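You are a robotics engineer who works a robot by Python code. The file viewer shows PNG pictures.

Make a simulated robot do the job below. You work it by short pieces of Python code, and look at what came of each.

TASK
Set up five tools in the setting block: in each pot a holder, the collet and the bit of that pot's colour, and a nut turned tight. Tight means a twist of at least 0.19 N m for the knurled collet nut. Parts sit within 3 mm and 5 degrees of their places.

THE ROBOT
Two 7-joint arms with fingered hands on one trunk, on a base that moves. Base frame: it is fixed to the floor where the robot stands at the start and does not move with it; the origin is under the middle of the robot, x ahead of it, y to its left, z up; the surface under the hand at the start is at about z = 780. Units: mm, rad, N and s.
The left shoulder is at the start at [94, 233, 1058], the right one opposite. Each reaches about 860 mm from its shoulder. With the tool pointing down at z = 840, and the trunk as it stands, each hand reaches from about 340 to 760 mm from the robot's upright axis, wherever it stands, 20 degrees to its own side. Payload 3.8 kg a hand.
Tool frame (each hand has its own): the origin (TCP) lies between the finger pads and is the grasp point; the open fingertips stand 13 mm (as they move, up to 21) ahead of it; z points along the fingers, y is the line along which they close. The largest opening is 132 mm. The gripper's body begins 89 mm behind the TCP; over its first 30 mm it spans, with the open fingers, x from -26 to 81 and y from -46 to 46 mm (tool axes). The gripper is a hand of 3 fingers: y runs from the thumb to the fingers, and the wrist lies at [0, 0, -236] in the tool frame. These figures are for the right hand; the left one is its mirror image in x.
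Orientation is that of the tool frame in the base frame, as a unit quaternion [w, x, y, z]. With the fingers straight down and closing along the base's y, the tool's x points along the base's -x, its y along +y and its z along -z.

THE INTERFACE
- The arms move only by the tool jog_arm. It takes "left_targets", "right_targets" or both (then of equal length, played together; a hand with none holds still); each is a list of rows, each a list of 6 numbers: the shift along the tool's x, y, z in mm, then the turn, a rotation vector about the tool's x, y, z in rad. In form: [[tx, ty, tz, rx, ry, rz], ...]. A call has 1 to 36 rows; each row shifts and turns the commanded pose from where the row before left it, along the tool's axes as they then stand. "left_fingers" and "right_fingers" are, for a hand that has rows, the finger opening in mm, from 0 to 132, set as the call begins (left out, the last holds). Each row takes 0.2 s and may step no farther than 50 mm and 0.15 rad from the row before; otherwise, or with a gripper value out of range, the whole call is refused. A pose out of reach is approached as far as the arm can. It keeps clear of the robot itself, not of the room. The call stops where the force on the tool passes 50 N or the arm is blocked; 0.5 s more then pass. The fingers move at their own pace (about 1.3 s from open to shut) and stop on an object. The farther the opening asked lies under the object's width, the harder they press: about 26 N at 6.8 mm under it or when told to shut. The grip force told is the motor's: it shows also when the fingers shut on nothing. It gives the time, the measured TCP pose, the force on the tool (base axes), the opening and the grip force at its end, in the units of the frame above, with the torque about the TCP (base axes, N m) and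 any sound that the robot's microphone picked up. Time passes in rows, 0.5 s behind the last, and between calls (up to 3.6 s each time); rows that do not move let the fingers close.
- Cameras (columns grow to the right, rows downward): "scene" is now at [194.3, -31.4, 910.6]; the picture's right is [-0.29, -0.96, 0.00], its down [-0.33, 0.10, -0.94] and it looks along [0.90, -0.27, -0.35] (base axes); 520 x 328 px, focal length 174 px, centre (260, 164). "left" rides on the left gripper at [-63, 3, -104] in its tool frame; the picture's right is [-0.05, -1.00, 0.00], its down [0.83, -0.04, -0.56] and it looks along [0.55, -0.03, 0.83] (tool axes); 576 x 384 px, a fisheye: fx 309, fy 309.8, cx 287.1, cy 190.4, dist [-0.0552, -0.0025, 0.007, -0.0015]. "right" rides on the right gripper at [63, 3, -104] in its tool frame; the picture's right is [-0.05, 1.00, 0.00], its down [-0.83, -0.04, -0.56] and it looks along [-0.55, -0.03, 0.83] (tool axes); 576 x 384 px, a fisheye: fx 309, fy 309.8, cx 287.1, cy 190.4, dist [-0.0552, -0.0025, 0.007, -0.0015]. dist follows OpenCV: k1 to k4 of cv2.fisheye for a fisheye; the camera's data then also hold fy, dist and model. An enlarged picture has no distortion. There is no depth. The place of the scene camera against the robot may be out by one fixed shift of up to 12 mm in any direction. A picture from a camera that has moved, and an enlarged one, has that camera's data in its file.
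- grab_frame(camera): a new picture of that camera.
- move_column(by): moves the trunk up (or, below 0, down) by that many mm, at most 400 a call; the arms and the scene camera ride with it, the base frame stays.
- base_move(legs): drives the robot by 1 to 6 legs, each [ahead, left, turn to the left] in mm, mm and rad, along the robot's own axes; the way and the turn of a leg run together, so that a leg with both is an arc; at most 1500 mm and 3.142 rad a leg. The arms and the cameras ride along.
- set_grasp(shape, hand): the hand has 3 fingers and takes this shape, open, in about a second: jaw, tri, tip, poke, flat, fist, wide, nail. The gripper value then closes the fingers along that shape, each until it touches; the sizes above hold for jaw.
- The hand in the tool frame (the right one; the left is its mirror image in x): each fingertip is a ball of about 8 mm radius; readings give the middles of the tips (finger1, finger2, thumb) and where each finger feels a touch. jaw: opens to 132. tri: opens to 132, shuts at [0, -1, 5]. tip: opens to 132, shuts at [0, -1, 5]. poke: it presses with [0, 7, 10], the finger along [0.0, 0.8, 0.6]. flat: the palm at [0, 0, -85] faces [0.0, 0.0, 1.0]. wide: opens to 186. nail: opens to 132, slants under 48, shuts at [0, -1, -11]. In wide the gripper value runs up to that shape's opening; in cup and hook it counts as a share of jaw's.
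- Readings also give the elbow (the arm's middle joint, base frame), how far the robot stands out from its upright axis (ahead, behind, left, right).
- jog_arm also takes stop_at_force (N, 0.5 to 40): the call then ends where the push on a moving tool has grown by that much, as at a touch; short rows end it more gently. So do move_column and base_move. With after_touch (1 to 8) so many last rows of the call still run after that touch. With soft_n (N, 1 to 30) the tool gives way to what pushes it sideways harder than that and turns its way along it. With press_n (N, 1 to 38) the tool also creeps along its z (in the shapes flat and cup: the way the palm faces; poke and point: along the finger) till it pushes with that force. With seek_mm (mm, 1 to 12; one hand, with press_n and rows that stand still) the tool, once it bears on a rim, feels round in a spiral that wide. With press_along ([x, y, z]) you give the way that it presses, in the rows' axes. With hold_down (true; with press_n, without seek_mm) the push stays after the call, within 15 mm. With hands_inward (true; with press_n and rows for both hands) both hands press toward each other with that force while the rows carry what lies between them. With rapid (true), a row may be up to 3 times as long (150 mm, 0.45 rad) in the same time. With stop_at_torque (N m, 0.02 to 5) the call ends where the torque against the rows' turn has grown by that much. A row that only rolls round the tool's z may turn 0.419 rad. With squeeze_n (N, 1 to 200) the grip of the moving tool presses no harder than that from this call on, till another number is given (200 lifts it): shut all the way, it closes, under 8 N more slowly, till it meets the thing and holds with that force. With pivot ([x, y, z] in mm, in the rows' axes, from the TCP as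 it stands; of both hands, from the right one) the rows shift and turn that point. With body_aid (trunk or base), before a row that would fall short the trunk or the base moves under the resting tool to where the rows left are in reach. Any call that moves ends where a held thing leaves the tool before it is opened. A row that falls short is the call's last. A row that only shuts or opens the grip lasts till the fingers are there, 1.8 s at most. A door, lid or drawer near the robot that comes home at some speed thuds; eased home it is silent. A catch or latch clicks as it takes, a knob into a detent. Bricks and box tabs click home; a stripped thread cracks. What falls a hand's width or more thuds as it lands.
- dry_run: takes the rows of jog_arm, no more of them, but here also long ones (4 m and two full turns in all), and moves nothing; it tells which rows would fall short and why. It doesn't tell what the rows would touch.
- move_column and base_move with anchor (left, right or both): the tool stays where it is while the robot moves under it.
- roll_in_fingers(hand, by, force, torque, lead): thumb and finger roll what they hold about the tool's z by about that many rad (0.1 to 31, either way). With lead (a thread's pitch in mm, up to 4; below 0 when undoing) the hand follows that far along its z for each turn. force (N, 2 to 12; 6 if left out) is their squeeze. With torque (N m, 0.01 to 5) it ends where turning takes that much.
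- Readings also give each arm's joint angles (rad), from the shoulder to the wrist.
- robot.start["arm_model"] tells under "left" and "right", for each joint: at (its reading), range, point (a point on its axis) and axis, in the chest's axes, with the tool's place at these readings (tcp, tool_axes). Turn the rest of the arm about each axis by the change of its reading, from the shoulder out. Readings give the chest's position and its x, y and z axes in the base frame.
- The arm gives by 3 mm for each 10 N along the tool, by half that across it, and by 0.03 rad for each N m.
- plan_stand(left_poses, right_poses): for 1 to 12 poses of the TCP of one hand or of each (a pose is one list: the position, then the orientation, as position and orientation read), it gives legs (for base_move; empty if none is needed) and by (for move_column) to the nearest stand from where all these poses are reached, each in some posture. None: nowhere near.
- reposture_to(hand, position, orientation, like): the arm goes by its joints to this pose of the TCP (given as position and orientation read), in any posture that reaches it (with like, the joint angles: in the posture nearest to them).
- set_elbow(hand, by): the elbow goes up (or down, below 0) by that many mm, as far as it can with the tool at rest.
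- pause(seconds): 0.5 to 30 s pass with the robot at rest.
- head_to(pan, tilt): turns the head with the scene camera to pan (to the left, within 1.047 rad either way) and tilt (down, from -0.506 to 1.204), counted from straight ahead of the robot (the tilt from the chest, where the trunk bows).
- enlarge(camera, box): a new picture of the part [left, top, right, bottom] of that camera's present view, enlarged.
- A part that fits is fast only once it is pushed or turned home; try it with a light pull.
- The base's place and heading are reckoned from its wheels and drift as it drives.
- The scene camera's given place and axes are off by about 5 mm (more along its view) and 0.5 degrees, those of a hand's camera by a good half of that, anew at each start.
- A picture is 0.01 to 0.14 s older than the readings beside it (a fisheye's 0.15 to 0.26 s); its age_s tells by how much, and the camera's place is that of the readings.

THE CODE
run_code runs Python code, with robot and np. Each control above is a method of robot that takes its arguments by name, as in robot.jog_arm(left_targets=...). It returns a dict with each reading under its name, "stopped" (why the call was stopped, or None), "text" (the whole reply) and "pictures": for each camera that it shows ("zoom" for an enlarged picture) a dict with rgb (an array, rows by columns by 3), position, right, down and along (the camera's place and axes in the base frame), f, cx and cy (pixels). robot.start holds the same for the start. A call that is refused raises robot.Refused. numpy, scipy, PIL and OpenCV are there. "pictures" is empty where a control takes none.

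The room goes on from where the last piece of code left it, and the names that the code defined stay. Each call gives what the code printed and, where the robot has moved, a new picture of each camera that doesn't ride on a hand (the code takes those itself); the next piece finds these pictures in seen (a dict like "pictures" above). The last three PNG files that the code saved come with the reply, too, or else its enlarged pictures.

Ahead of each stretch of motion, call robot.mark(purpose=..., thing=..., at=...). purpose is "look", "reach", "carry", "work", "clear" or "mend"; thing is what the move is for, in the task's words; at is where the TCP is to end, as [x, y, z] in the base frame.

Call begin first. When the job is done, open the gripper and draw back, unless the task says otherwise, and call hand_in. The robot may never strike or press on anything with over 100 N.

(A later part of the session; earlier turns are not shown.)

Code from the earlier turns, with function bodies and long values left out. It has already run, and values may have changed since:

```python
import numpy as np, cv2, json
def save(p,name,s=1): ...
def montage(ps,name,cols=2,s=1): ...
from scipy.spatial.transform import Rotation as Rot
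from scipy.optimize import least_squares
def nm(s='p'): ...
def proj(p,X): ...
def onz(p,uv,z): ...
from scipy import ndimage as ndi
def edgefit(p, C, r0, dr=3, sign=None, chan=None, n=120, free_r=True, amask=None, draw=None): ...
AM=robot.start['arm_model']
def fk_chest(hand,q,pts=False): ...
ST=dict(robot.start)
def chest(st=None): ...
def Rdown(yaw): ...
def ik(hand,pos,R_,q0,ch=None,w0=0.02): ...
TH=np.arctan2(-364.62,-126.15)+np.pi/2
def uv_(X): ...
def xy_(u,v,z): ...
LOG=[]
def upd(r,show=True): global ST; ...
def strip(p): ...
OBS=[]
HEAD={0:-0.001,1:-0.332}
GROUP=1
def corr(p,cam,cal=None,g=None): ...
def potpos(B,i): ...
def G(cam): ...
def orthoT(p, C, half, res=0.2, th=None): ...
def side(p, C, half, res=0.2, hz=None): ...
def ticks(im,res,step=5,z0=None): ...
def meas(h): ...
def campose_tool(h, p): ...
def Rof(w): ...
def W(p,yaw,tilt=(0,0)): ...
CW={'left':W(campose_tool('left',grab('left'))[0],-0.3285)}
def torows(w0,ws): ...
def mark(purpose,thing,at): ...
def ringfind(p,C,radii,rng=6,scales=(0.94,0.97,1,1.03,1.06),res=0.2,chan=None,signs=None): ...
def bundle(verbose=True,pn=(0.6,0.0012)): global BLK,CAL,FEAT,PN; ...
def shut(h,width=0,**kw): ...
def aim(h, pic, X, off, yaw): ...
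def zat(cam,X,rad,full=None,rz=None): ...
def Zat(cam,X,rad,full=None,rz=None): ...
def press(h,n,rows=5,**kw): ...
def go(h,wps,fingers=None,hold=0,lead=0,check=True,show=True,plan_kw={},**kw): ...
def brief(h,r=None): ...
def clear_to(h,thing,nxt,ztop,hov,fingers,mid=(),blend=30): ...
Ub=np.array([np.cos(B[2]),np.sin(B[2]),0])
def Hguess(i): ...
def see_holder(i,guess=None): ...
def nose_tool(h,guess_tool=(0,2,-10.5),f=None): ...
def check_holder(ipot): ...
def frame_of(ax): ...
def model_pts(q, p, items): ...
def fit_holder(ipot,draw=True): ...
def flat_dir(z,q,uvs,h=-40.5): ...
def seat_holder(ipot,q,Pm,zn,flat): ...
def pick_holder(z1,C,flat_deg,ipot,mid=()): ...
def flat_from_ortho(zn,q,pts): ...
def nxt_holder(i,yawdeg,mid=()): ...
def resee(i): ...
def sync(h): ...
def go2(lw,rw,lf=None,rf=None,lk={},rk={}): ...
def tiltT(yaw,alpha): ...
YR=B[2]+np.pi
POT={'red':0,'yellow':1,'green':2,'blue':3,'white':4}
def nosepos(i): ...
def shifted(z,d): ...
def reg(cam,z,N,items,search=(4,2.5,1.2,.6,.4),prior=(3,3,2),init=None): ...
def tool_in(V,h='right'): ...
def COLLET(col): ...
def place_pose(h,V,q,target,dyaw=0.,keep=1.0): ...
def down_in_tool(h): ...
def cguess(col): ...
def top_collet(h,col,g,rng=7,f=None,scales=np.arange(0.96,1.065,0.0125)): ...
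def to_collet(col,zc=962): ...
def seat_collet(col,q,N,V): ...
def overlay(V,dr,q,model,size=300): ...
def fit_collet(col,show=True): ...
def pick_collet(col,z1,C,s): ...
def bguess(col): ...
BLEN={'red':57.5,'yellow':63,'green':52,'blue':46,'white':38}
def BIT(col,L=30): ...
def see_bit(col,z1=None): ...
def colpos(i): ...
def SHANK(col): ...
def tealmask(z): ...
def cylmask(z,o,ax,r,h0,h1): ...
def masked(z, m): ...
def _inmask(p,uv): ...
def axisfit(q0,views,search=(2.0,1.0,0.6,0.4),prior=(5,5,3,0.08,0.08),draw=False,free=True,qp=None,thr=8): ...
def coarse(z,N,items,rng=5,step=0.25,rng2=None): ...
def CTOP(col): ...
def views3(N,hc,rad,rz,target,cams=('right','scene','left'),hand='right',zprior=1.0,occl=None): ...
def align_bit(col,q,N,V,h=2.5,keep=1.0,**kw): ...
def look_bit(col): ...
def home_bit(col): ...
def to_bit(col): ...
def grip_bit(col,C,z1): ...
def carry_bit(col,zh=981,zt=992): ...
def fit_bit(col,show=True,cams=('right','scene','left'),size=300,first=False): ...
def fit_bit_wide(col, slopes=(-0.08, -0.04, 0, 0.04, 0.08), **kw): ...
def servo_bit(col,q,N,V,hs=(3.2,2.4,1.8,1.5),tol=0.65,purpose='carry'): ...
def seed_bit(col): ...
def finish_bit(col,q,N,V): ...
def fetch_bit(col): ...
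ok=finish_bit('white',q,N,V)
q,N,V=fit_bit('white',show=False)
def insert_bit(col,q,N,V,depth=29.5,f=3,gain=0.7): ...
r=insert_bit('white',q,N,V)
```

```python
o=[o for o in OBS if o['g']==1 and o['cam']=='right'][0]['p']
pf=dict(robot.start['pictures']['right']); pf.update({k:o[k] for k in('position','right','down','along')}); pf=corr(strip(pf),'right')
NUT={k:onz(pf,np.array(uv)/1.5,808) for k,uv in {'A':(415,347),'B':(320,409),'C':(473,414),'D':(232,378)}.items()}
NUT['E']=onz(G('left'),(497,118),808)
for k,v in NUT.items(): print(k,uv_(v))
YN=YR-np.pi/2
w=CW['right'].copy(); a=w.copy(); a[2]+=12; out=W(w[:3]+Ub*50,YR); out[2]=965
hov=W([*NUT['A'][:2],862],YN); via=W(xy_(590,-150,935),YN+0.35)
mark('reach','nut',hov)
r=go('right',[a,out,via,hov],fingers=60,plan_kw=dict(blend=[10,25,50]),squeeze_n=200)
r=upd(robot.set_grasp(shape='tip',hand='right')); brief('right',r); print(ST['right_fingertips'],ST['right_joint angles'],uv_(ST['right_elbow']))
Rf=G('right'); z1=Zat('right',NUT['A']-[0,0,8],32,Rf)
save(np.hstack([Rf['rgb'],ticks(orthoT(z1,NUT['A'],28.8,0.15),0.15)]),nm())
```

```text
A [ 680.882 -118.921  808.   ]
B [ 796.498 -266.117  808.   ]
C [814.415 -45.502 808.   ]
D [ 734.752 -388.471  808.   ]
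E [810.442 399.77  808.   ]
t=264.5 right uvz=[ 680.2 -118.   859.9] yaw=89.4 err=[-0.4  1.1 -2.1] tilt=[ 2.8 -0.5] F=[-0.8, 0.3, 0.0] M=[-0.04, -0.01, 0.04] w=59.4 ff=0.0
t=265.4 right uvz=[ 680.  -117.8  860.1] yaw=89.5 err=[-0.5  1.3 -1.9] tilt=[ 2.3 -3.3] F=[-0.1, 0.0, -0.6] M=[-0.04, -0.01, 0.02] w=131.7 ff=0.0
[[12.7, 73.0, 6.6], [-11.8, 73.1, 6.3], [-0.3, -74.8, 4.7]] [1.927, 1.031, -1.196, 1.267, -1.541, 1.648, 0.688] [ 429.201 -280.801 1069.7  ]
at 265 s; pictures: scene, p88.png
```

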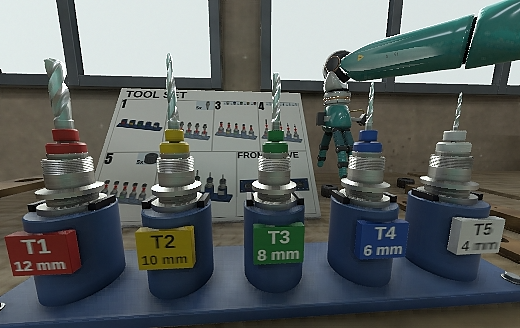

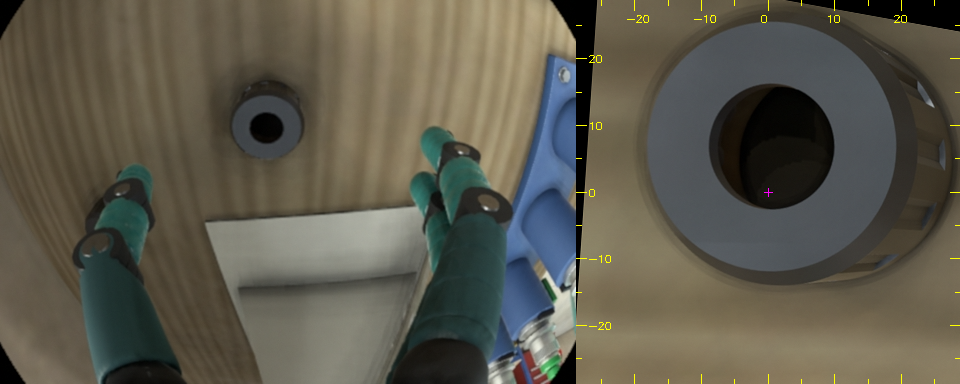

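```python
g=NUT['A']+xy_(7,-0.6,0)
C,s_,sc=ringfind(z1,g,[9.4,18.7],3); Ci,ri,ei=edgefit(z1,C,9.4*s_,0.6); Co,ro,eo=edgefit(z1,C,18.7*s_,0.6); print(uv_(Ci),ri,ei,uv_(Co),ro,eo)
Cc=np.r_[Ci[:2],797]; zs_=Zat('scene',Cc,26,None,rz=22)
save(np.hstack([ticks(side(zs_,Cc,28,0.1,hz=22)[0],0.1,z0=797),ticks(side(z1,Cc,28,0.1,hz=22)[0],0.1,z0=797)]),nm())
```

```text
[ 687.708 -119.467  808.   ] 9.407614559237702 0.014927611261463802 [ 687.708 -119.488  808.   ] 18.696597064287648 0.01981744501832594
at 265 s; pictures: p89.png
```

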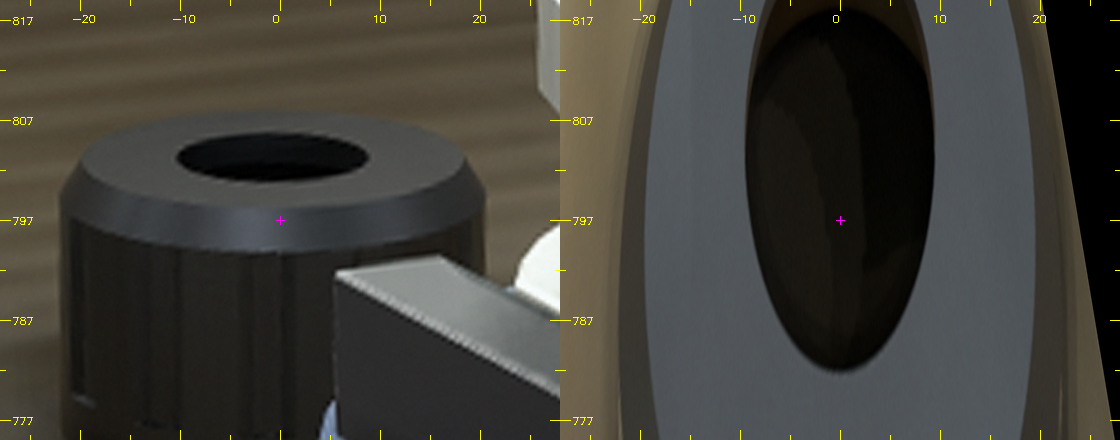

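```python
ZNT=803.3; RH,RF,RO,HN=9.65,19.3,21.2,23.5
def see_nut(h,g,rng=9):
    f=G(h); g=np.r_[g[:2],ZNT]; z=Zat(h,g-[0,0,6],30,f); C,s_,sc=ringfind(z,g,[RH,RF],rng,scales=(0.98,1,1.02))
    Ci,ri,ei=edgefit(z,C,RH*s_,0.6); Co,ro,eo=edgefit(z,C,RF*s_,0.6); p,R_=campose_tool(h,z)
    print('nut',uv_(Ci),round(ri/RH,3),round(ro/RF,3),round(ei,3),round(eo,3),'in tool',R_.T@(Ci-p)); return Ci,z
def grip_nut(h,C,z1,yaw):
    tg=aim(h,z1,C,[0,1.0,-3.7],yaw); up=tg.copy(); up[2]+=26
    mark('reach','nut',tg); go(h,[up,tg],fingers=58,plan_kw=dict(v=20),stop_at_force=None) if False else go(h,[up,tg],fingers=58,plan_kw=dict(v=20))
    shut(h,0,squeeze_n=15); assert 30<ST[h+'_grip_width']<44
C,z1=see_nut('right',g)
grip_nut('right',C,z1,YN)
BTOP={c:938.4+BLEN[c] for c in BLEN}; COLOF={v:k for k,v in POT.items()}
sync('right'); up=CW['right'].copy(); up[2]=900; hov=W(colpos(4)-Rdown(YR)@[0,1.0,0],YR); hov[2]=BTOP['white']+20+9
via=W(xy_(520,-125,hov[2]+3),YR-0.25)
mark('carry','nut',hov); go('right',[up,via,hov],hold=5,plan_kw=dict(blend=[45,60]))
Nc=colpos(4); Cc=Nc+[0,0,50]; zr=Zat('right',Nc+[0,0,55],32,None,rz=55); zs_=Zat('scene',Cc,28,None,rz=60); zl=Zat('left',Cc,34,None,rz=60)
save(np.hstack([zr['rgb'],ticks(side(zs_,Cc,30,0.2,hz=57.6)[0],0.2,z0=Cc[2]),ticks(side(zl,Cc,30,0.2,hz=57.6)[0],0.2,z0=Cc[2])]),nm())
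```

```text
nut [ 688.171 -117.567  803.3  ] 1.004 0.998 0.022 0.018 in tool [ 0.304 -9.734 56.213]
t=267.0 right uvz=[ 691.  -116.7  799.7] yaw=89.5 err=[ 0.1  2.5 -2.4] tilt=[ 2.8 -0.5] F=[0.0, -0.1, -0.2] M=[-0.03, -0.02, 0.01] w=62.2 ff=6.2
t=268.4 right uvz=[ 691.  -116.6  799.8] yaw=89.5 err=[ 0.1  2.6 -2.3] tilt=[ 2.8 -0.5] F=[0.3, 0.3, 0.3] M=[0.01, 0.05, 0.02] w=36.4 ff=10.3
   > right_touch: [[9.9, 19.1, 4.8], [-7.4, 18.8, 4.6], [1.7, -20.6, 3.8]]
   tips [[12.0, 24.3, 5.6], [-11.9, 22.9, 3.8], [-0.4, -26.9, 4.0]]
t=272.7 right uvz=[ 422.9 -118.9 1006.6] yaw=179.6 err=[ 0.8 -3.9  1.2] tilt=[ 1.6 -2.3] F=[0.7, 0.6, -1.7] M=[-0.01, 0.0, 0.01] w=34.7 ff=14.5
   > right_touch: [[10.5, 18.6, 5.8], [-7.2, 18.6, 5.3], [1.6, -20.9, 4.4]]
at 273 s; pictures: scene, p90.png
```

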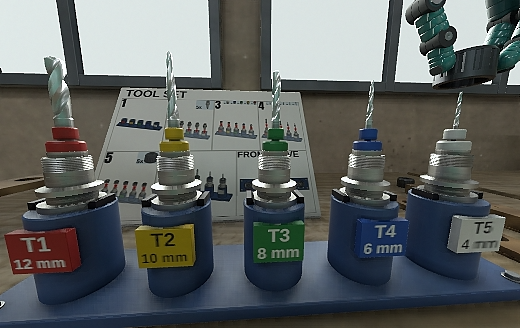

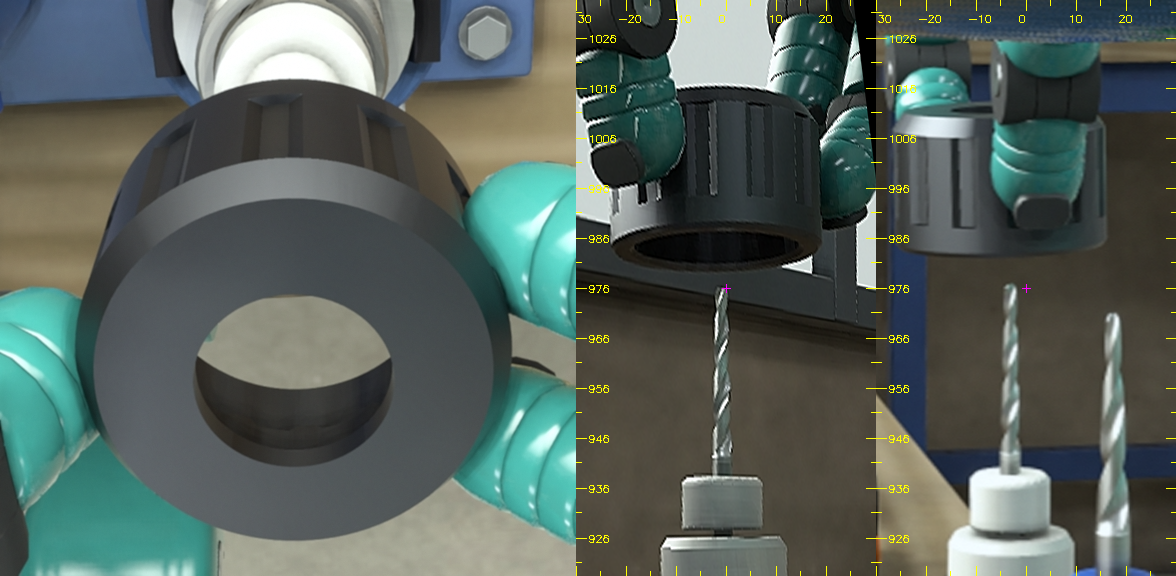

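```python
HN=24.5
HOLDT={'hand':[('c',23,-46.2,-55,55,0),('c',22.7,-40.5,-55,55,0),('c',30.3,-46.4,-48,48,0),('c',31,-47.2,-48,48,0)],
       'scene':[('s',15.9,-15,15.9,-24,(-1,1),0),('s',22.3,-29,22.3,-32.5,(-1,1),0),('c',22.3,-33.2,-55,55,0),('c',15.9,-13.6,-55,55,0)],
       'side':[('s',15.9,-3,15.9,-24,(-1,1),0),('s',22.3,-29,22.3,-32.5,(-1,1),0),('c',22.3,-33.2,-55,55,0),('c',15.9,-13.6,-55,55,0)]}
NUTM={'hand':[('c',RH,0,0,354,0),('c',RF,0,0,354,0),('c',21.1,-3.6,-75,75,0),('c',21.0,-HN,-50,50,0)],
      'scene':[('s',21.1,-15,21.1,-HN+1,(-1,1),0),('c',21.0,-HN,-75,75,0),('c',21.0,-HN,110,250,0)],
      'side':[('s',21.1,-5,21.1,-HN+1,(-1,1),0),('c',21.0,-HN,-75,75,0)]}
NUTH={}
def fit_nut(h,i,cams=None,show=True,size=340):
    other='left' if h=='right' else 'right'; cams=cams or (h,'scene',other); role={h:'hand','scene':'scene',other:'side'}
    N=nosepos(i); f=G(h); p,R_=campose_tool(h,f)
    # the nut in the hand, from the hand camera
    t,a=NUTH.get(i,(np.array([0,1,-3.7]),np.array([0,0.02,-1.]))); a3=R_@a; q=np.r_[p+R_@t,a3[:2]/a3[2]]
    zn=Zat(h,q[:3]-[0,0,8],30,f); zn['mask']=tealmask(zn); q[:3]=coarse(zn,q,NUTM['hand'][:2],rng=4 if i not in NUTH else 2.5,step=0.16)
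    q,b,e,ims=axisfit(q,[(zn,NUTM['hand'])],search=(.8,.5,.3),free=False,prior=(2,2,2,.03,.03),draw=True,thr=3); imn=ims[0]
    V={}; dr={}; hz=q[2]-N[2]
    for cam in cams:
        if cam==h:
            z=Zat(cam,N-[0,0,38],36,f,rz=20); z['mask']=tealmask(z)|cylmask(z,q[:3],[q[3],q[4],1],21.8,-HN-.5,0)
        else:
            z=Zat(cam,N+[0,0,(hz-36)/2],28,None,rz=(hz+40)/2); z['mask']=tealmask(z)
        zz=dict(z)
        if cam!=h: zz['mask']=z['mask']|cylmask(z,q[:3],[q[3],q[4],1],22,-HN-1,0)
        T=HOLDT[role[cam]]; c0=coarse(zz,N,T,rng=3 if cam=='scene' else 4.5,rng2=1.0 if cam=='scene' else 4.5 if cam==h else 3,step=0.2)
        qq,b,e,ims=axisfit(np.r_[c0,0,0],[(zz,T)],search=(.7,.45,.3),prior=(1.5,1.5,0.7,1e-4,1e-4),free=False,draw=True,qp=np.r_[N,0,0])
        print('  reg',cam,np.round(uv_(qq[:3]-N),2),round(e,3),end=';'); V[cam]=shifted(z,N-qq[:3]); dr[cam]=ims[0]
        if cam==h: zn=shifted(zn,N-qq[:3]); q[:3]+=N-qq[:3]
    print(); print('   hand only',uv_(q[:3]-N),uv_(np.r_[q[3:],0])[:2])
    M={c:NUTM[role[c]] for c in cams}
    if q[2]-HN<V['scene']['position'][2]+6: M['scene']=M['scene'][:2]
    V[h]=zn; dr[h]=np.hstack([dr[h]]) ; reg_im=dr[h]; dr[h]=zn['rgb']
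    q,b,e,_=axisfit(q,[(V[c],M[c]) for c in cams],search=(1.5,1.0,.6),free=False,prior=(1.5,1.5,1.5,.02,.02),thr=4)
    q,b,e,_=axisfit(q,[(V[c],M[c]) for c in cams],search=(.5,.35),prior=(1,1,1,.02,.02),thr=4)
    p,R_=tool_in(V,h); NUTH[i]=(R_.T@(q[:3]-p),R_.T@np.r_[q[3:],1]); bot=q[:3]-np.r_[q[3:],1]*HN
    print('top-nose',uv_(q[:3]-N),'bottom',uv_(bot-N),'slope',uv_(np.r_[q[3:],0])[:2],'b',np.round(b,2),'e',round(e,3),'in tool',*NUTH[i])
    if show:
        V2=dict(V); V2['reg']=zn; dr['reg']=reg_im; overlay(V2,dr,q,M,size)
    return q,N,V
q,N,V=fit_nut('right',4)
```

```text
reg right [-0.13 -1.02  0.11] 0.106;  reg scene [ 1.31 -0.6   1.31] 0.094;  reg left [ 2.42 -2.87  1.76] 0.073;
   hand only [ 2.1   -1.242 98.971] [ 0.021 -0.009]
top-nose [  2.815  -1.306 100.095] bottom [ 2.441 -0.77  75.595] slope [ 0.015 -0.022] b [-0.02 -0.18  0.27  0.08 -0.05  0.02  0.   -0.06 -0.03] e 0.048 in tool [ 2.469  0.135 -4.866] [ 0.013  0.019 -1.   ]
at 273 s; pictures: p91.png
```

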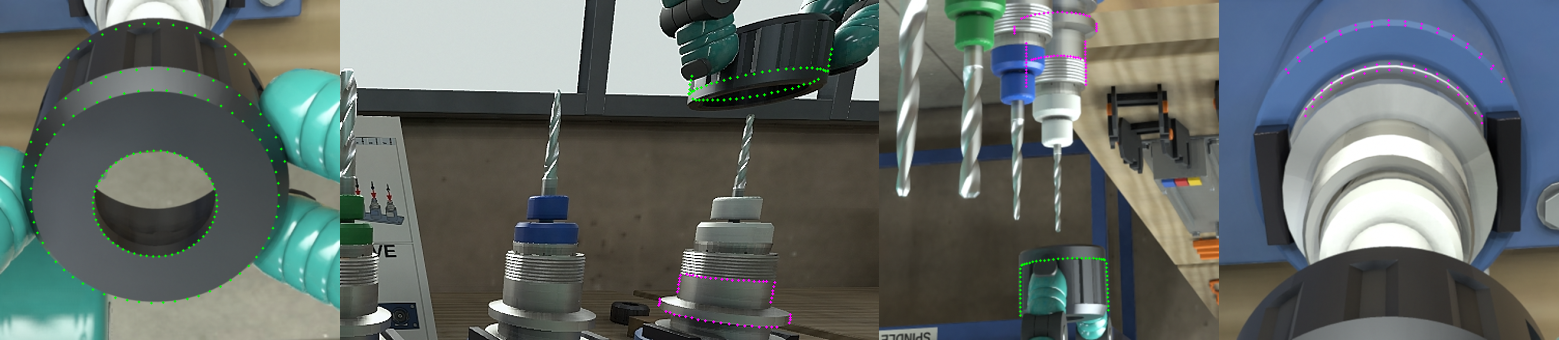

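```python
def setnut(H_):
    global HN,NUTM
    HN=H_
    NUTM={'hand':[('c',RH,0,0,354,0),('c',19.1,0,0,354,0),('c',21.1,-3.3,-75,75,0),('c',20.9,-HN,-50,50,0)],
      'scene':[('s',21.1,-15,21.1,-HN+1.5,(-1,1),0),('c',20.7,-HN,-75,75,0),('c',20.7,-HN,110,250,0)],
      'side':[('s',21.1,-5,21.1,-HN+1.5,(-1,1),0),('c',20.8,-HN,-75,75,0)]}
setnut(26.5); NUTH.pop(4)
q,N,V=fit_nut('right',4)
```

```text
reg right [-0.12 -1.    0.1 ] 0.12;  reg scene [ 0.9  -0.21  1.39] 0.106;  reg left [ 2.42 -3.29  1.39] 0.102;
   hand only [  3.072  -1.357 100.533] [ 0.003 -0.007]
top-nose [ 2.753 -1.325 99.966] bottom [ 2.318 -1.093 73.466] slope [ 0.016 -0.009] b [-0.01  0.    0.35  0.37  0.03  0.01  0.01 -0.02 -0.01] e 0.033 in tool [ 2.414  0.135 -4.731] [ 0.014  0.006 -1.   ]
at 273 s; pictures: p92.png
```

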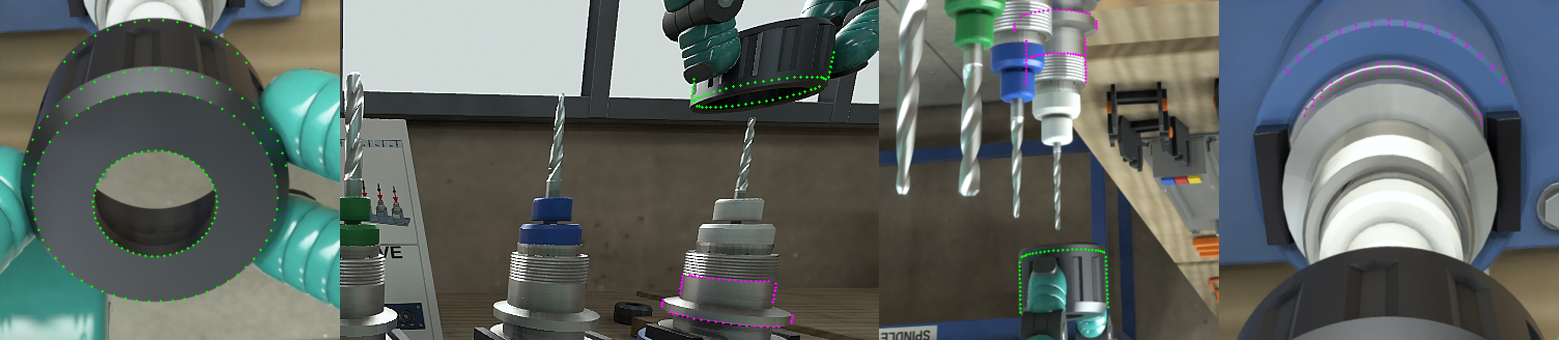

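```python
HOLDT['scene']=[('s',15.9,-13.5,15.9,-23,(-1,1),0),('s',22.3,-27.5,22.3,-31,(-1,1),0),('c',22.3,-31.7,-55,55,0),('c',15.9,-12.1,-55,55,0)]
HOLDT['side']=[('s',15.9,-2,15.9,-23,(-1,1),0),('s',22.3,-27.5,22.3,-31,(-1,1),0),('c',22.3,-31.7,-55,55,0),('c',15.9,-12.1,-55,55,0)]
NUTH.pop(4); q,N,V=fit_nut('right',4,show=False)
def nut_to(h,i,q,N,V,ztop,keep=1.0,v=22,hold=4,gain=1.0):
    tg=place_pose(h,V,q,np.r_[q[:2]+gain*(N[:2]-q[:2]),N[2]+ztop],keep=keep); drop=CW[h][2]-tg[2]
    wps=[tg]
    if drop>25: mid=tg.copy(); mid[2]=CW[h][2]-10; wps=[mid,tg]
    mark('carry','nut',tg); go(h,wps,hold=hold,plan_kw=dict(v=v,blend=6))
nut_to('right',4,q,N,V,36)
q,N,V=fit_nut('right',4)
```

```text
reg right [-0.16 -0.99  0.15] 0.114;  reg scene [ 0.73  0.08 -0.02] 0.051;  reg left [ 2.5  -1.11  0.46] 0.111;
   hand only [ 2.769 -1.339 99.917] [ 0.016 -0.008]
top-nose [ 2.687 -1.318 99.744] bottom [ 2.447 -1.424 73.244] slope [0.009 0.004] b [ 0.03  0.06  0.38  0.2   0.05 -0.05 -0.02 -0.1   0.04] e 0.048 in tool [ 2.316  0.114 -4.556] [ 0.007 -0.007 -1.   ]
t=274.6 right uvz=[ 419.5 -115.4  942.4] yaw=179.6 err=[ 0.8 -1.6  0.8] tilt=[  0.3 -10.2] F=[-0.4, -0.4, -1.3] M=[0.0, 0.04, -0.02] w=34.7 ff=15.1
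   > right_touch: [[9.9, 19.7, 4.3], [-7.5, 17.8, 5.2], [3.2, -21.0, 3.4]]
  reg right [ 1.24 -0.45 -0.19] 0.128;  reg scene [0.1  0.88 0.18] 0.092;  reg left [ 2.5  -0.8   0.82] 0.115;
   hand only [-0.074  1.446 34.241] [-0.008 -0.007]
top-nose [-0.348  1.489 33.697] bottom [-0.528  1.474  7.197] slope [0.007 0.001] b [-0.01 -0.02  0.32  0.28  0.07  0.01  0.15  0.02] e 0.055 in tool [ 2.486  0.078 -4.654] [ 0.015 -0.005 -1.   ]
at 275 s; pictures: scene, p93.png
```

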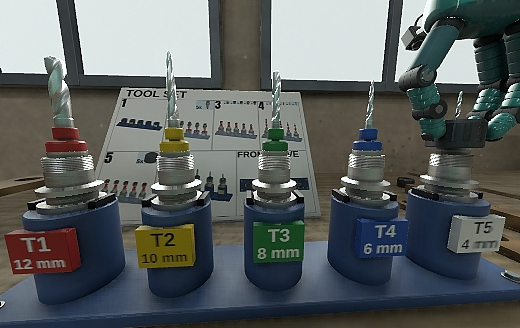

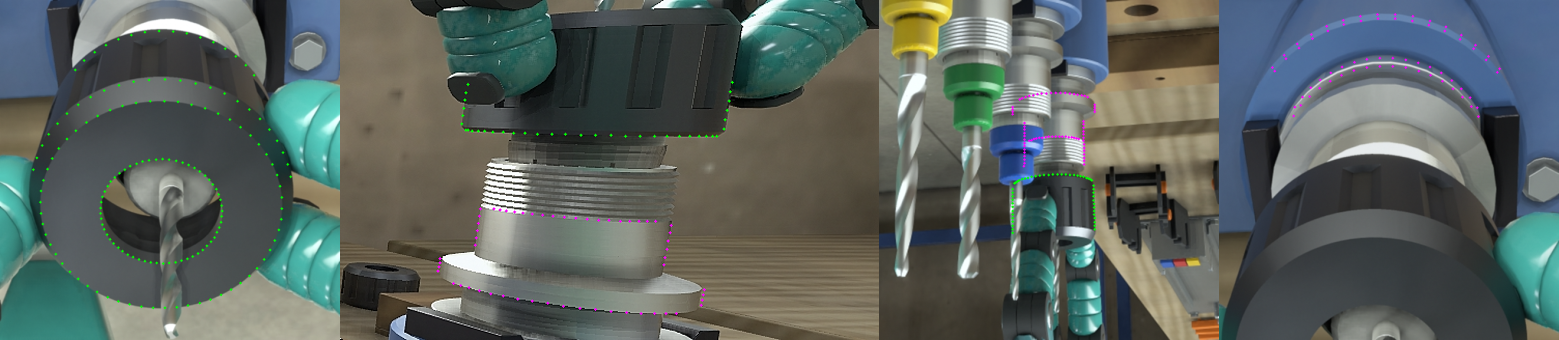

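```python
nut_to('right',4,q,N,V,HN+2,keep=0.5,v=5,hold=0,gain=0.75)
mark('work','nut',CW['right'][:3]-[0,0,4]); press('right',4,6,soft_n=1.5)
r=upd(robot.pause(seconds=0.5))
q,N,V=fit_nut('right',4)
```

```text
t=275.6 right uvz=[ 420.8 -116.2  938.1] yaw=179.6 err=[ 1.9 -1.7  1.7] tilt=[  0.3 -10.2] F=[0.0, 0.2, -0.6] M=[-0.01, 0.02, 0.0] w=34.7 ff=15.4
   > right_touch: [[9.5, 19.7, 4.9], [-7.8, 18.3, 4.6], [2.3, -21.9, 3.9]]
t=277.2 right uvz=[ 421.4 -114.7  928.3] yaw=179.6 err=[ 2.9 -0.5 -8.1] tilt=[  0.3 -10.2] F=[-1.8, 0.9, -0.4] M=[-0.05, 0.0, 0.02] w=34.7 ff=14.8
   > right_touch: [[9.8, 19.1, 5.2], [-7.9, 18.5, 4.9], [2.1, -20.6, 3.6]]
   mean [-0.1, 0.31, -1.29]
  reg right [-0.89  0.   -0.42] 0.13;  reg scene [ 1.57 -0.62 -0.24] 0.041;  reg left [ 2.27 -1.08  0.73] 0.108;
   hand only [ 0.631  0.073 23.238] [-0.019 -0.001]
top-nose [ 0.176  0.106 22.221] bottom [ 0.527 -0.409 -4.279] slope [-0.013  0.019] b [-0.05  0.03  0.37  0.04  0.1   0.05  0.14  0.03] e 0.075 in tool [ 2.127  0.032 -4.255] [-0.006 -0.023 -1.   ]
at 278 s; pictures: scene, p94.png
```

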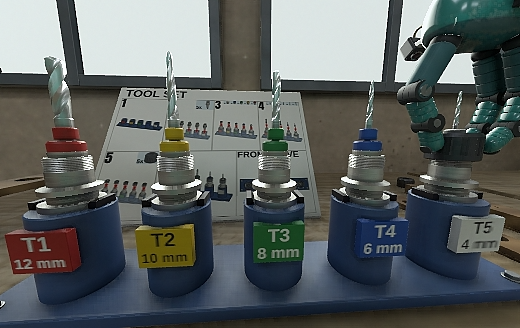

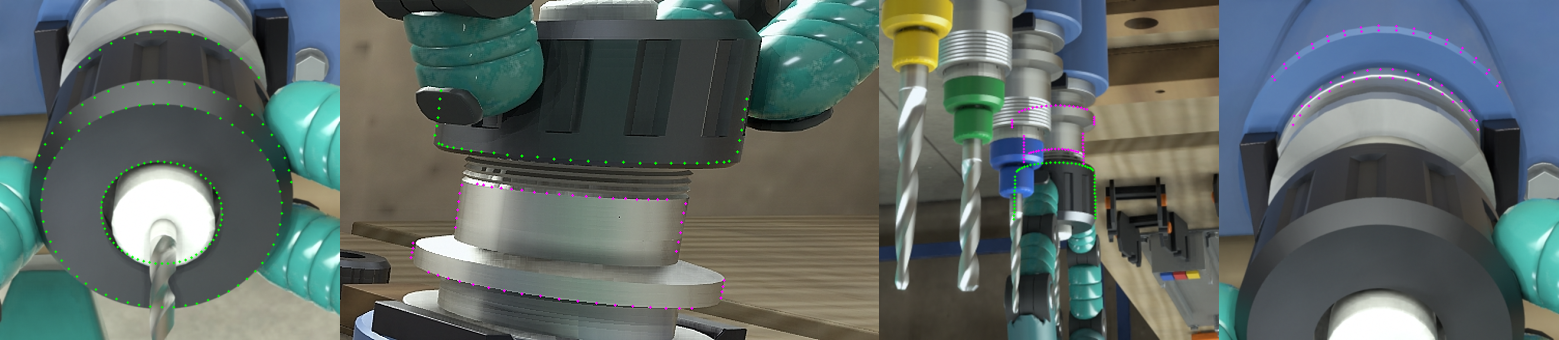

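```python
mark('work','nut',CW['right'][:3]-[0,0,2]); press('right',5,5)
def nut_side(i,s=0.125,cam='scene'):
    N=nosepos(i); Cc=N+[0,0,6]; zs_=Zat(cam,Cc,25,None,rz=25)
    return ticks(side(zs_,Cc,27,s,hz=24)[0],s,z0=Cc[2])
save(nut_side(4),nm())
```

```text
t=278.9 right uvz=[ 419.5 -115.3  928.4] yaw=179.6 err=[-2.   0.1  0.1] tilt=[ -2.  -11.8] F=[-0.2, 1.5, 4.5] M=[-0.04, 0.0, 0.0] w=34.7 ff=15.3
   > right_touch: [[10.4, 19.4, 5.4], [-8.5, 17.1, 5.5], [2.2, -20.8, 3.8]]
   mean [-0.95, 1.06, 2.82]
at 279 s; pictures: scene, p95.png
```

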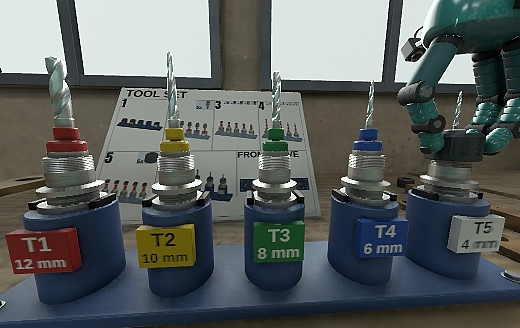

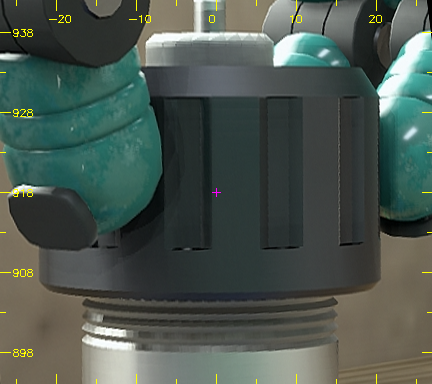

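```python
mark('work','nut',CW['right'][:3]-[0,0,3])
r=upd(robot.roll_in_fingers(hand='right',by=6.3,force=8,torque=0.27,lead=1.5)); brief('right',r); print(ST['right_joint angles'],ST['right_fingertips'])
save(nut_side(4),nm())
```

```text
t=306.0 right uvz=[ 423.5 -117.7  926.9] yaw=178.4 err=[ 3.  -3.6 -1.5] tilt=[-3.  -5.5] F=[0.3, 0.5, 0.4] M=[0.01, 0.02, 0.0] w=47.1 ff=0.1
   > fingers rolled: 6.301
   > strokes: 4
[1.602, 1.407, -0.572, 2.325, -1.248, 1.869, -0.175] [[11.4, 30.8, 5.1], [-12.0, 31.0, 4.9], [-0.3, -32.3, 3.7]]
at 306 s; pictures: scene, p96.png
```

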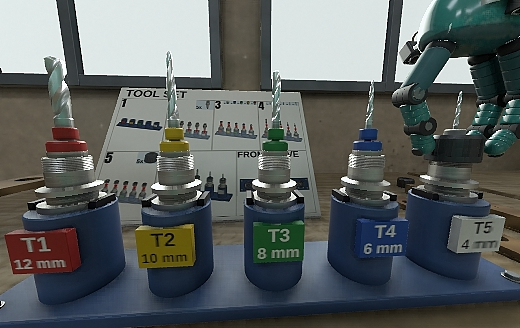

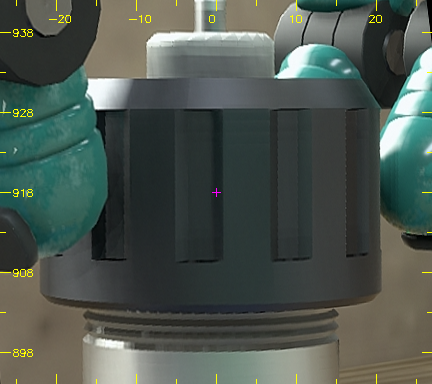

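```python
mark('work','nut',CW['right'][:3]-[0,0,4])
r=upd(robot.roll_in_fingers(hand='right',by=19,force=8,torque=0.27,lead=1.5)); brief('right',r); print(ST['right_joint angles'])
save(nut_side(4),nm())
```

```text
t=362.1 right uvz=[ 423.4 -116.5  922.1] yaw=185.9 err=[ 3.3 -2.4 -6.3] tilt=[  4.8 -10.6] F=[0.2, -1.0, -0.8] M=[0.0, 0.03, -0.02] w=47.9 ff=0.0
   > fingers rolled: 12.95
   > strokes: 7
   > stopped: the twist at the wrist rose to the torque asked for
[1.468, 1.288, -0.394, 2.323, -1.29, 1.997, -0.271]
at 362 s; pictures: scene, p97.png
```

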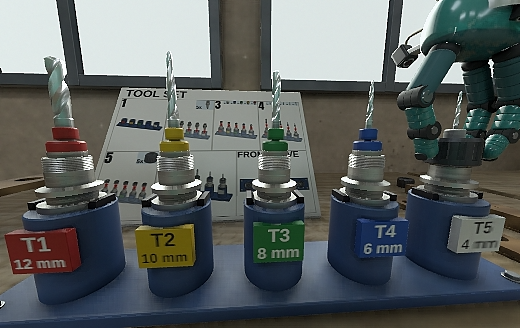

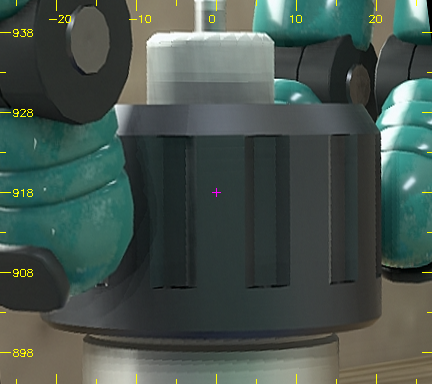

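```python
sync('right'); i0=nut_side(4)
mark('work','nut',CW['right'])
shut('right',0,squeeze_n=20); i1=nut_side(4); m0=ST['right_moment']
r=upd(robot.jog_arm(right_targets=[[0,0,0,0,0,0.012]]*14,stop_at_torque=0.24)); brief('right',r); i2=nut_side(4)
def knurl(a,b):
    A=a[150:280,170:370].astype(np.float32).mean((0,2)); Bq=b[150:280,170:370].astype(np.float32).mean((0,2)); A-=ndi.gaussian_filter1d(A,12); Bq-=ndi.gaussian_filter1d(Bq,12)
    c=[np.dot(A[30:-30],np.roll(Bq,-s)[30:-30]) for s in range(-30,31)]; return (np.argmax(c)-30)*0.125/21
print('knurl turn (rad, + = to the right)',knurl(i0,i1),knurl(i1,i2))
save(np.hstack([i0[80:340],i1[80:340],i2[80:340]]),nm())
```

```text
t=363.2 right uvz=[ 425.  -115.7  922.4] yaw=186.0 err=[ 2.9 -1.7 -0.2] tilt=[  4.8 -10.6] F=[0.2, 1.0, -0.1] M=[-0.01, 0.01, 0.01] w=34.8 ff=20.3
   > right_touch: [[7.9, 19.9, 4.7], [-9.6, 19.4, 4.9], [0.4, -19.4, 4.4]]
   tips [[11.8, 23.5, 5.0], [-12.3, 24.1, 4.6], [0.0, -26.8, 3.5]]
t=365.0 right uvz=[ 425.2 -115.6  922.3] yaw=184.1 err=[ 3.1 -1.7 -0.3] tilt=[  4.7 -10.7] F=[-0.1, 0.4, 0.6] M=[-0.06, -0.01, 0.24] w=35.1 ff=20.0
   > right_touch: [[8.3, 20.0, 5.3], [-8.8, 18.9, 5.0], [1.1, -20.5, 4.2]]
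   > stopped in row 5 (right hand): the torque grew by the amount asked; the commanded pose is now the measured one
knurl turn (rad, + = to the right) 0.0 0.0
at 365 s; pictures: scene, p98.png
```

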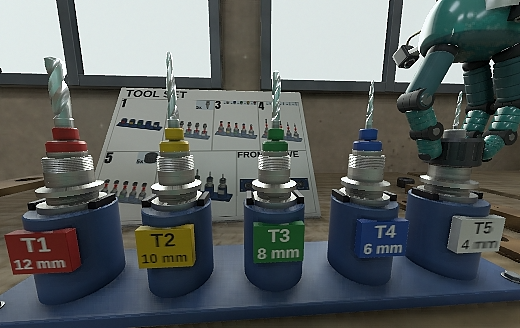

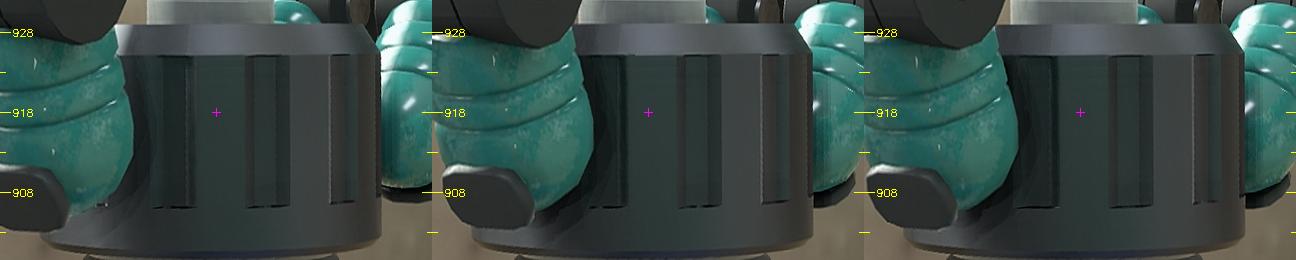

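```python
NUT={'B':xy_(805,-267,ZNT),'C':xy_(823,-44,ZNT),'D':xy_(742,-391,ZNT),'E':xy_(815,396,ZNT)}
rb=np.array(ST['robot x, y, heading']); c0,A0=chest(); print(uv_([rb[0],rb[1],0]),rb[2]-TH)
def chest_at(u,v,hd):
    Rz=Rot.from_rotvec([0,0,TH+hd-rb[2]]).as_matrix(); return xy_(u,v,0)+Rz@(c0-[rb[0],rb[1],0]),Rz@A0
def segdist(X,a,b):
    t=np.clip((X-a)@(b-a)/((b-a)@(b-a)),0,1); return np.linalg.norm(a+t*(b-a)-X)
def evalstand(h,u,v,hd,targets,corner):
    ch=chest_at(u,v,hd); print('stand',u,v,np.degrees(hd).round(),'shoulder',uv_(ch[0]+ch[1]@np.array(AM[h]['point'][1])).round())
    for nme,X,yaw in targets:
        q,e=ik(h,X,Rdown(yaw),[1.9,1.2,-1.1,1.5,-1.4,1.6,-0.5],ch); _,_,PP=fk_chest(h,q,True); el=ch[0]+ch[1]@PP[3]; wr=ch[0]+ch[1]@PP[5]
        print('  ',nme,np.round(q,2),round(e,1),'elbow',uv_(el).round(),'corner',round(segdist(corner,el,wr)))
cor=xy_(700,-35,1045)
T=[(k+str(z),np.r_[NUT[k][:2],z],YR) for k in 'BCD' for z in (800,870)]+[(f'T{i+1}_{z}',np.r_[nosepos(i)[:2],z],YR) for i in (1,3) for z in (922,1030)]
evalstand('right',89,-203,np.radians(35),T,cor)
evalstand('right',105,-175,np.radians(35),[T[2],T[3],T[6],T[7],T[8],T[9]],cor)
```

```text
[ 53.504 109.301   0.   ] 0.0010860415163865267
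stand 89 -203 35.0 shoulder [ 288. -359. 1035.]
   B800 [ 1.52  1.52 -1.04  1.4  -1.5   1.48 -0.68] 0.0 elbow [ 594. -478. 1060.] corner 255
   B870 [ 1.69  1.56 -1.07  1.39 -1.45  1.62 -0.69] 0.0 elbow [ 592. -476. 1088.] corner 262
   C800 [ 1.9   0.85 -1.23  0.7  -1.6   1.56 -0.68] 0.0 elbow [ 611. -255. 1041.] corner 94
   C870 [ 2.03  0.87 -1.28  0.68 -1.55  1.65 -0.69] 0.0 elbow [ 609. -252. 1081.] corner 107
   D800 [ 1.53  1.95 -1.34  1.74 -1.31  1.22 -0.8 ] 0.0 elbow [ 519. -566. 1132.] corner 359
   D870 [ 1.51  2.   -1.14  1.72 -1.26  1.41 -0.81] 0.0 elbow [ 507. -572. 1146.] corner 364
   T2_922 [ 2.27  0.4  -1.26  1.27 -1.41  1.69  0.43] 0.0 elbow [ 518. -111. 1120.] corner 211
   T2_1030 [ 2.46  0.38 -1.23  1.07 -1.28  1.83  0.34] 0.0 elbow [ 489. -110. 1182.] corner 263
   T4_922 [ 2.27  0.94 -1.3   2.11 -1.24  1.55  0.73] 0.0 elbow [ 598. -263. 1154.] corner 244
   T4_1030 [ 2.28  0.88 -0.97  1.94 -1.11  1.88  0.75] 0.0 elbow [ 590. -246. 1163.] corner 260
stand 105 -175 35.0 shoulder [ 304. -331. 1035.]
   C800 [ 1.84  1.   -1.21  0.98 -1.59  1.55 -0.56] 0.0 elbow [ 637. -278. 1042.] corner 102
   C870 [ 1.96  1.03 -1.22  0.96 -1.54  1.66 -0.57] 0.0 elbow [ 636. -276. 1078.] corner 115
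   T2_922 [ 2.25  0.46 -1.25  1.45 -1.39  1.68  0.55] 0.0 elbow [ 549.  -99. 1121.] corner 180
   T2_1030 [ 2.43  0.45 -1.16  1.26 -1.28  1.84  0.47] 0.0 elbow [ 525.  -98. 1178.] corner 229
   T4_922 [ 2.22  0.97 -1.22  2.23 -1.24  1.58  0.82] 0.0 elbow [ 619. -245. 1145.] corner 225
   T4_1030 [ 2.29  0.93 -0.96  2.05 -1.04  1.85  0.82] 0.0 elbow [ 608. -235. 1170.] corner 249
at 365 s; pictures: none, as the robot has not moved
```

```python
sync('right'); w=CW['right'].copy()
end=W(xy_(485,-195,975),YR)
mark('clear','nut',end)
r=upd(robot.jog_arm(right_targets=[[0.]*6],right_fingers=58.))
a=w.copy(); a[2]=955; a[4:]=0; b=W(a[:3]+Ub*55+[0,0,15],YR)
go('right',[a,b,end],plan_kw=dict(blend=[14,25]))
def drive(u,v,hd,purpose,thing,hand):
    global GROUP
    rb=np.array(ST['robot x, y, heading']); dth=TH+hd-rb[2]; d=xy_(u,v,0)-[rb[0],rb[1],0]
    leg=Rot.from_rotvec([0,0,-rb[2]-dth/2]).apply(d)/np.sinc(dth/2/np.pi)
    Rz=Rot.from_rotvec([0,0,dth]).as_matrix(); new={h:xy_(u,v,0)+Rz@(meas(h)[0]-[rb[0],rb[1],0]) for h in('left','right')}
    print('leg',leg,dth,{h:uv_(x).round() for h,x in new.items()})
    mark(purpose,thing,new[hand])
    r=upd(robot.base_move(legs=[[float(leg[0]),float(leg[1]),float(dth)]])); rb=ST['robot x, y, heading']; print(r['stopped'],uv_([rb[0],rb[1],0]),np.degrees(rb[2]-TH))
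    g0=GROUP; GROUP=max(HEAD)+1; HEAD[GROUP]=rb[2]; BLK[GROUP]=BLK[g0].copy()
    for h in('left','right'): CW[h][3]+=dth; sync(h); brief(h)
    return r
r=drive(95,-190,np.radians(35),'reach','nut','right')
r=upd(robot.pause(seconds=0.5))
montage([G('left'),G('right')],nm(),2)
```

```text
t=367.8 right uvz=[ 484.2 -192.8  976. ] yaw=178.8 err=[0.  2.4 1. ] tilt=[-2.3 -1.6] F=[0.5, -0.4, 0.8] M=[0.02, 0.0, -0.02] w=57.2 ff=0.0
leg [ -51.38  -302.565    0.   ] 0.6097791966816288 {'left': array([255., 438., 996.]), 'right': array([ 621., -191.,  976.])}
None [  96.194 -197.292    0.   ] 36.043975129480636
t=371.2 left uvz=[246.9 441.1 995.7] yaw=114.1 err=[ 1.8  0.4 -1.2] tilt=[-251.   -68.4] F=[-0.1, 0.2, 0.1] M=[0.0, -0.01, 0.0] w=59.3 ff=0.1
t=371.2 right uvz=[ 623.9 -182.4  974.8] yaw=214.8 err=[ 1.7 -1.4  0.6] tilt=[-1.7 -2.3] F=[0.2, -0.1, -0.7] M=[-0.01, -0.04, 0.02] w=57.2 ff=0.0
at 372 s; pictures: scene, p99.png
```

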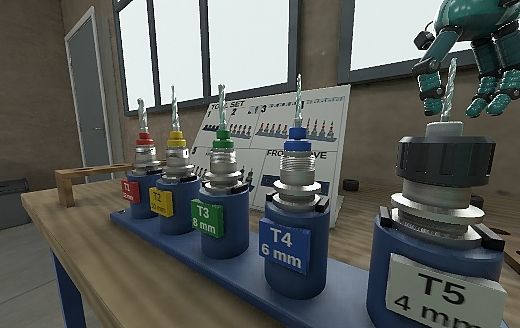

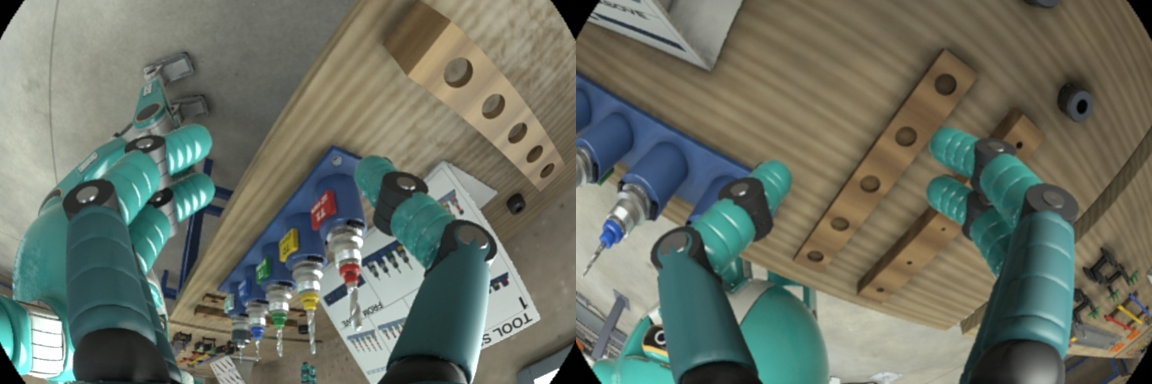

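```python
def relocate(cams_idx,rng=9):
    ob=[]; ims=[]
    for cam,idx in cams_idx:
        f=G(cam)
        for i in idx:
            N=nosepos(i); T=HOLDT['scene' if cam=='scene' else 'side']
            if i in DONE: T=T[1:3]+[('s',21.2,-9,21.2,12,(-1,1),0)]
            else: T=T+[('s',12.6,5,12.6,11,(-1,1),0),('s',7.9,17,7.9,25,(-1,1),0)]
            z=Zat(cam,N+[0,0,-5],36,f,rz=40); z['mask']=tealmask(z); c0=coarse(z,N,T,rng=rng,rng2=2 if cam=='scene' else 5,step=0.3)
            q,b,e,im=axisfit(np.r_[c0,0,0],[(z,T)],search=(.8,.5,.3),prior=(4,4,1,1e-4,1e-4),free=False,draw=True,qp=np.r_[c0,0,0])
            print(cam,i,np.round(uv_(q[:3]-N),1),round(e,2),end='; '); ob.append((cam,i,z,q[:3])); ims.append(cv2.resize(im[0],(int(im[0].shape[1]*200/im[0].shape[0]),200),interpolation=cv2.INTER_AREA))
    B0_=BLK[GROUP].copy()
    def f(x):
        r=[]
        for cam,i,z,X in ob:
            P_=potpos(np.r_[x,B0_[3:]],i); d=X-z['position']; n=np.array([d[1],-d[0]])/np.hypot(*d[:2]); r.append((P_[:2]-X[:2])@n/(0.6 if cam=='scene' else 1.5))
        return np.r_[r,(x-B0_[:3])/[8,8,0.012]]
    s=least_squares(f,B0_[:3],loss='soft_l1',x_scale=[1,1,.003]); print('\nblock shift',uv_(np.r_[s.x[:2]-B0_[:2],0]),s.x[2]-B0_[2],np.round(s.fun[:-3],1))
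    save(np.hstack(ims),nm()); return B0_,np.r_[s.x,B0_[3:]]
DONE={4}
Bold,Bnew=relocate([('scene',[1,2,3,4]),('left',[0,1]),('right',[3])])
Cd,zd=see_nut('right',NUT['D'],rng=14)
```

```text
scene 1 [-0.7 -3.6 -0.8] 0.1; scene 2 [-0.9 -3.4 -0.7] 0.06; scene 3 [-1.4 -4.  -0.4] 0.06; scene 4 [-0.8 -4.9  0.1] 0.07; left 0 [-0.1 -4.3  3.1] 0.06; left 1 [ 0.5 -3.2  3. ] 0.08; right 3 [-1.7 -0.7 -0.5] 0.07; 
block shift [-1.316 -4.013  0.   ] -0.005135040050092521 [ 0.1  0.3 -0.2 -0.8  0.   1.  -2. ]
nut [ 751.389 -401.965  803.3  ] 1.004 1.001 0.044 0.042 in tool [-19.103 252.824 172.714]
at 372 s; pictures: p100.png
```

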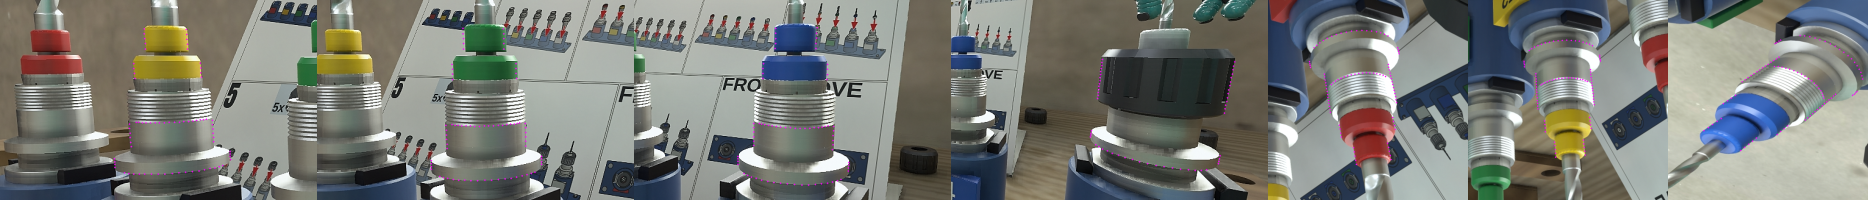

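```python
BLK[GROUP]=Bnew; dB=np.r_[Bnew[:2]-Bold[:2],0]
for k in 'BCE': NUT[k]=NUT[k]+dB+np.cross([0,0,Bnew[2]-Bold[2]],NUT[k]-np.r_[Bold[:2],0])
NUT['D']=Cd
f=G('scene'); Cc=np.r_[NUT['C'][:2],792]; print(proj(f,Cc),proj(f,np.r_[NUT['B'][:2],792]))
hov=W([*NUT['C'][:2],856],YR+0.25); via=W(xy_(805,-165,900),YR+0.35)
mark('reach','nut',hov)
r=go('right',[via,hov],hold=4,fingers=60,plan_kw=dict(blend=70,v=36)); print(ST['right_joint angles'],uv_(ST['right_elbow']))
C,z1=see_nut('right',NUT['C'],rng=12)
q_=ST['right_joint angles']; c_,A_=chest(); PP=fk_chest('right',q_,True)[2]; print('corner clearance',segdist(xy_(699,-39,1045),c_+A_@PP[3],c_+A_@PP[5]))
save(G('right'),nm())
```

```text
[351.504 185.109] [466.906 201.774]
t=374.7 right uvz=[824.  -52.5 857.6] yaw=193.8 err=[ 2.  -3.2  1.6] tilt=[-2.2 -3.9] F=[0.0, 0.5, 1.0] M=[-0.03, -0.01, -0.03] w=59.7 ff=0.2
[1.878, 0.986, -1.045, 0.902, -1.691, 1.71, -0.853] [ 629.84 -276.25 1055.1 ]
nut [833.12  -45.973 803.3  ] 1.015 1.034 0.162 0.138 in tool [ 9.713 -4.221 54.797]
corner clearance 110.58773021737021
at 375 s; pictures: scene, p101.png
```

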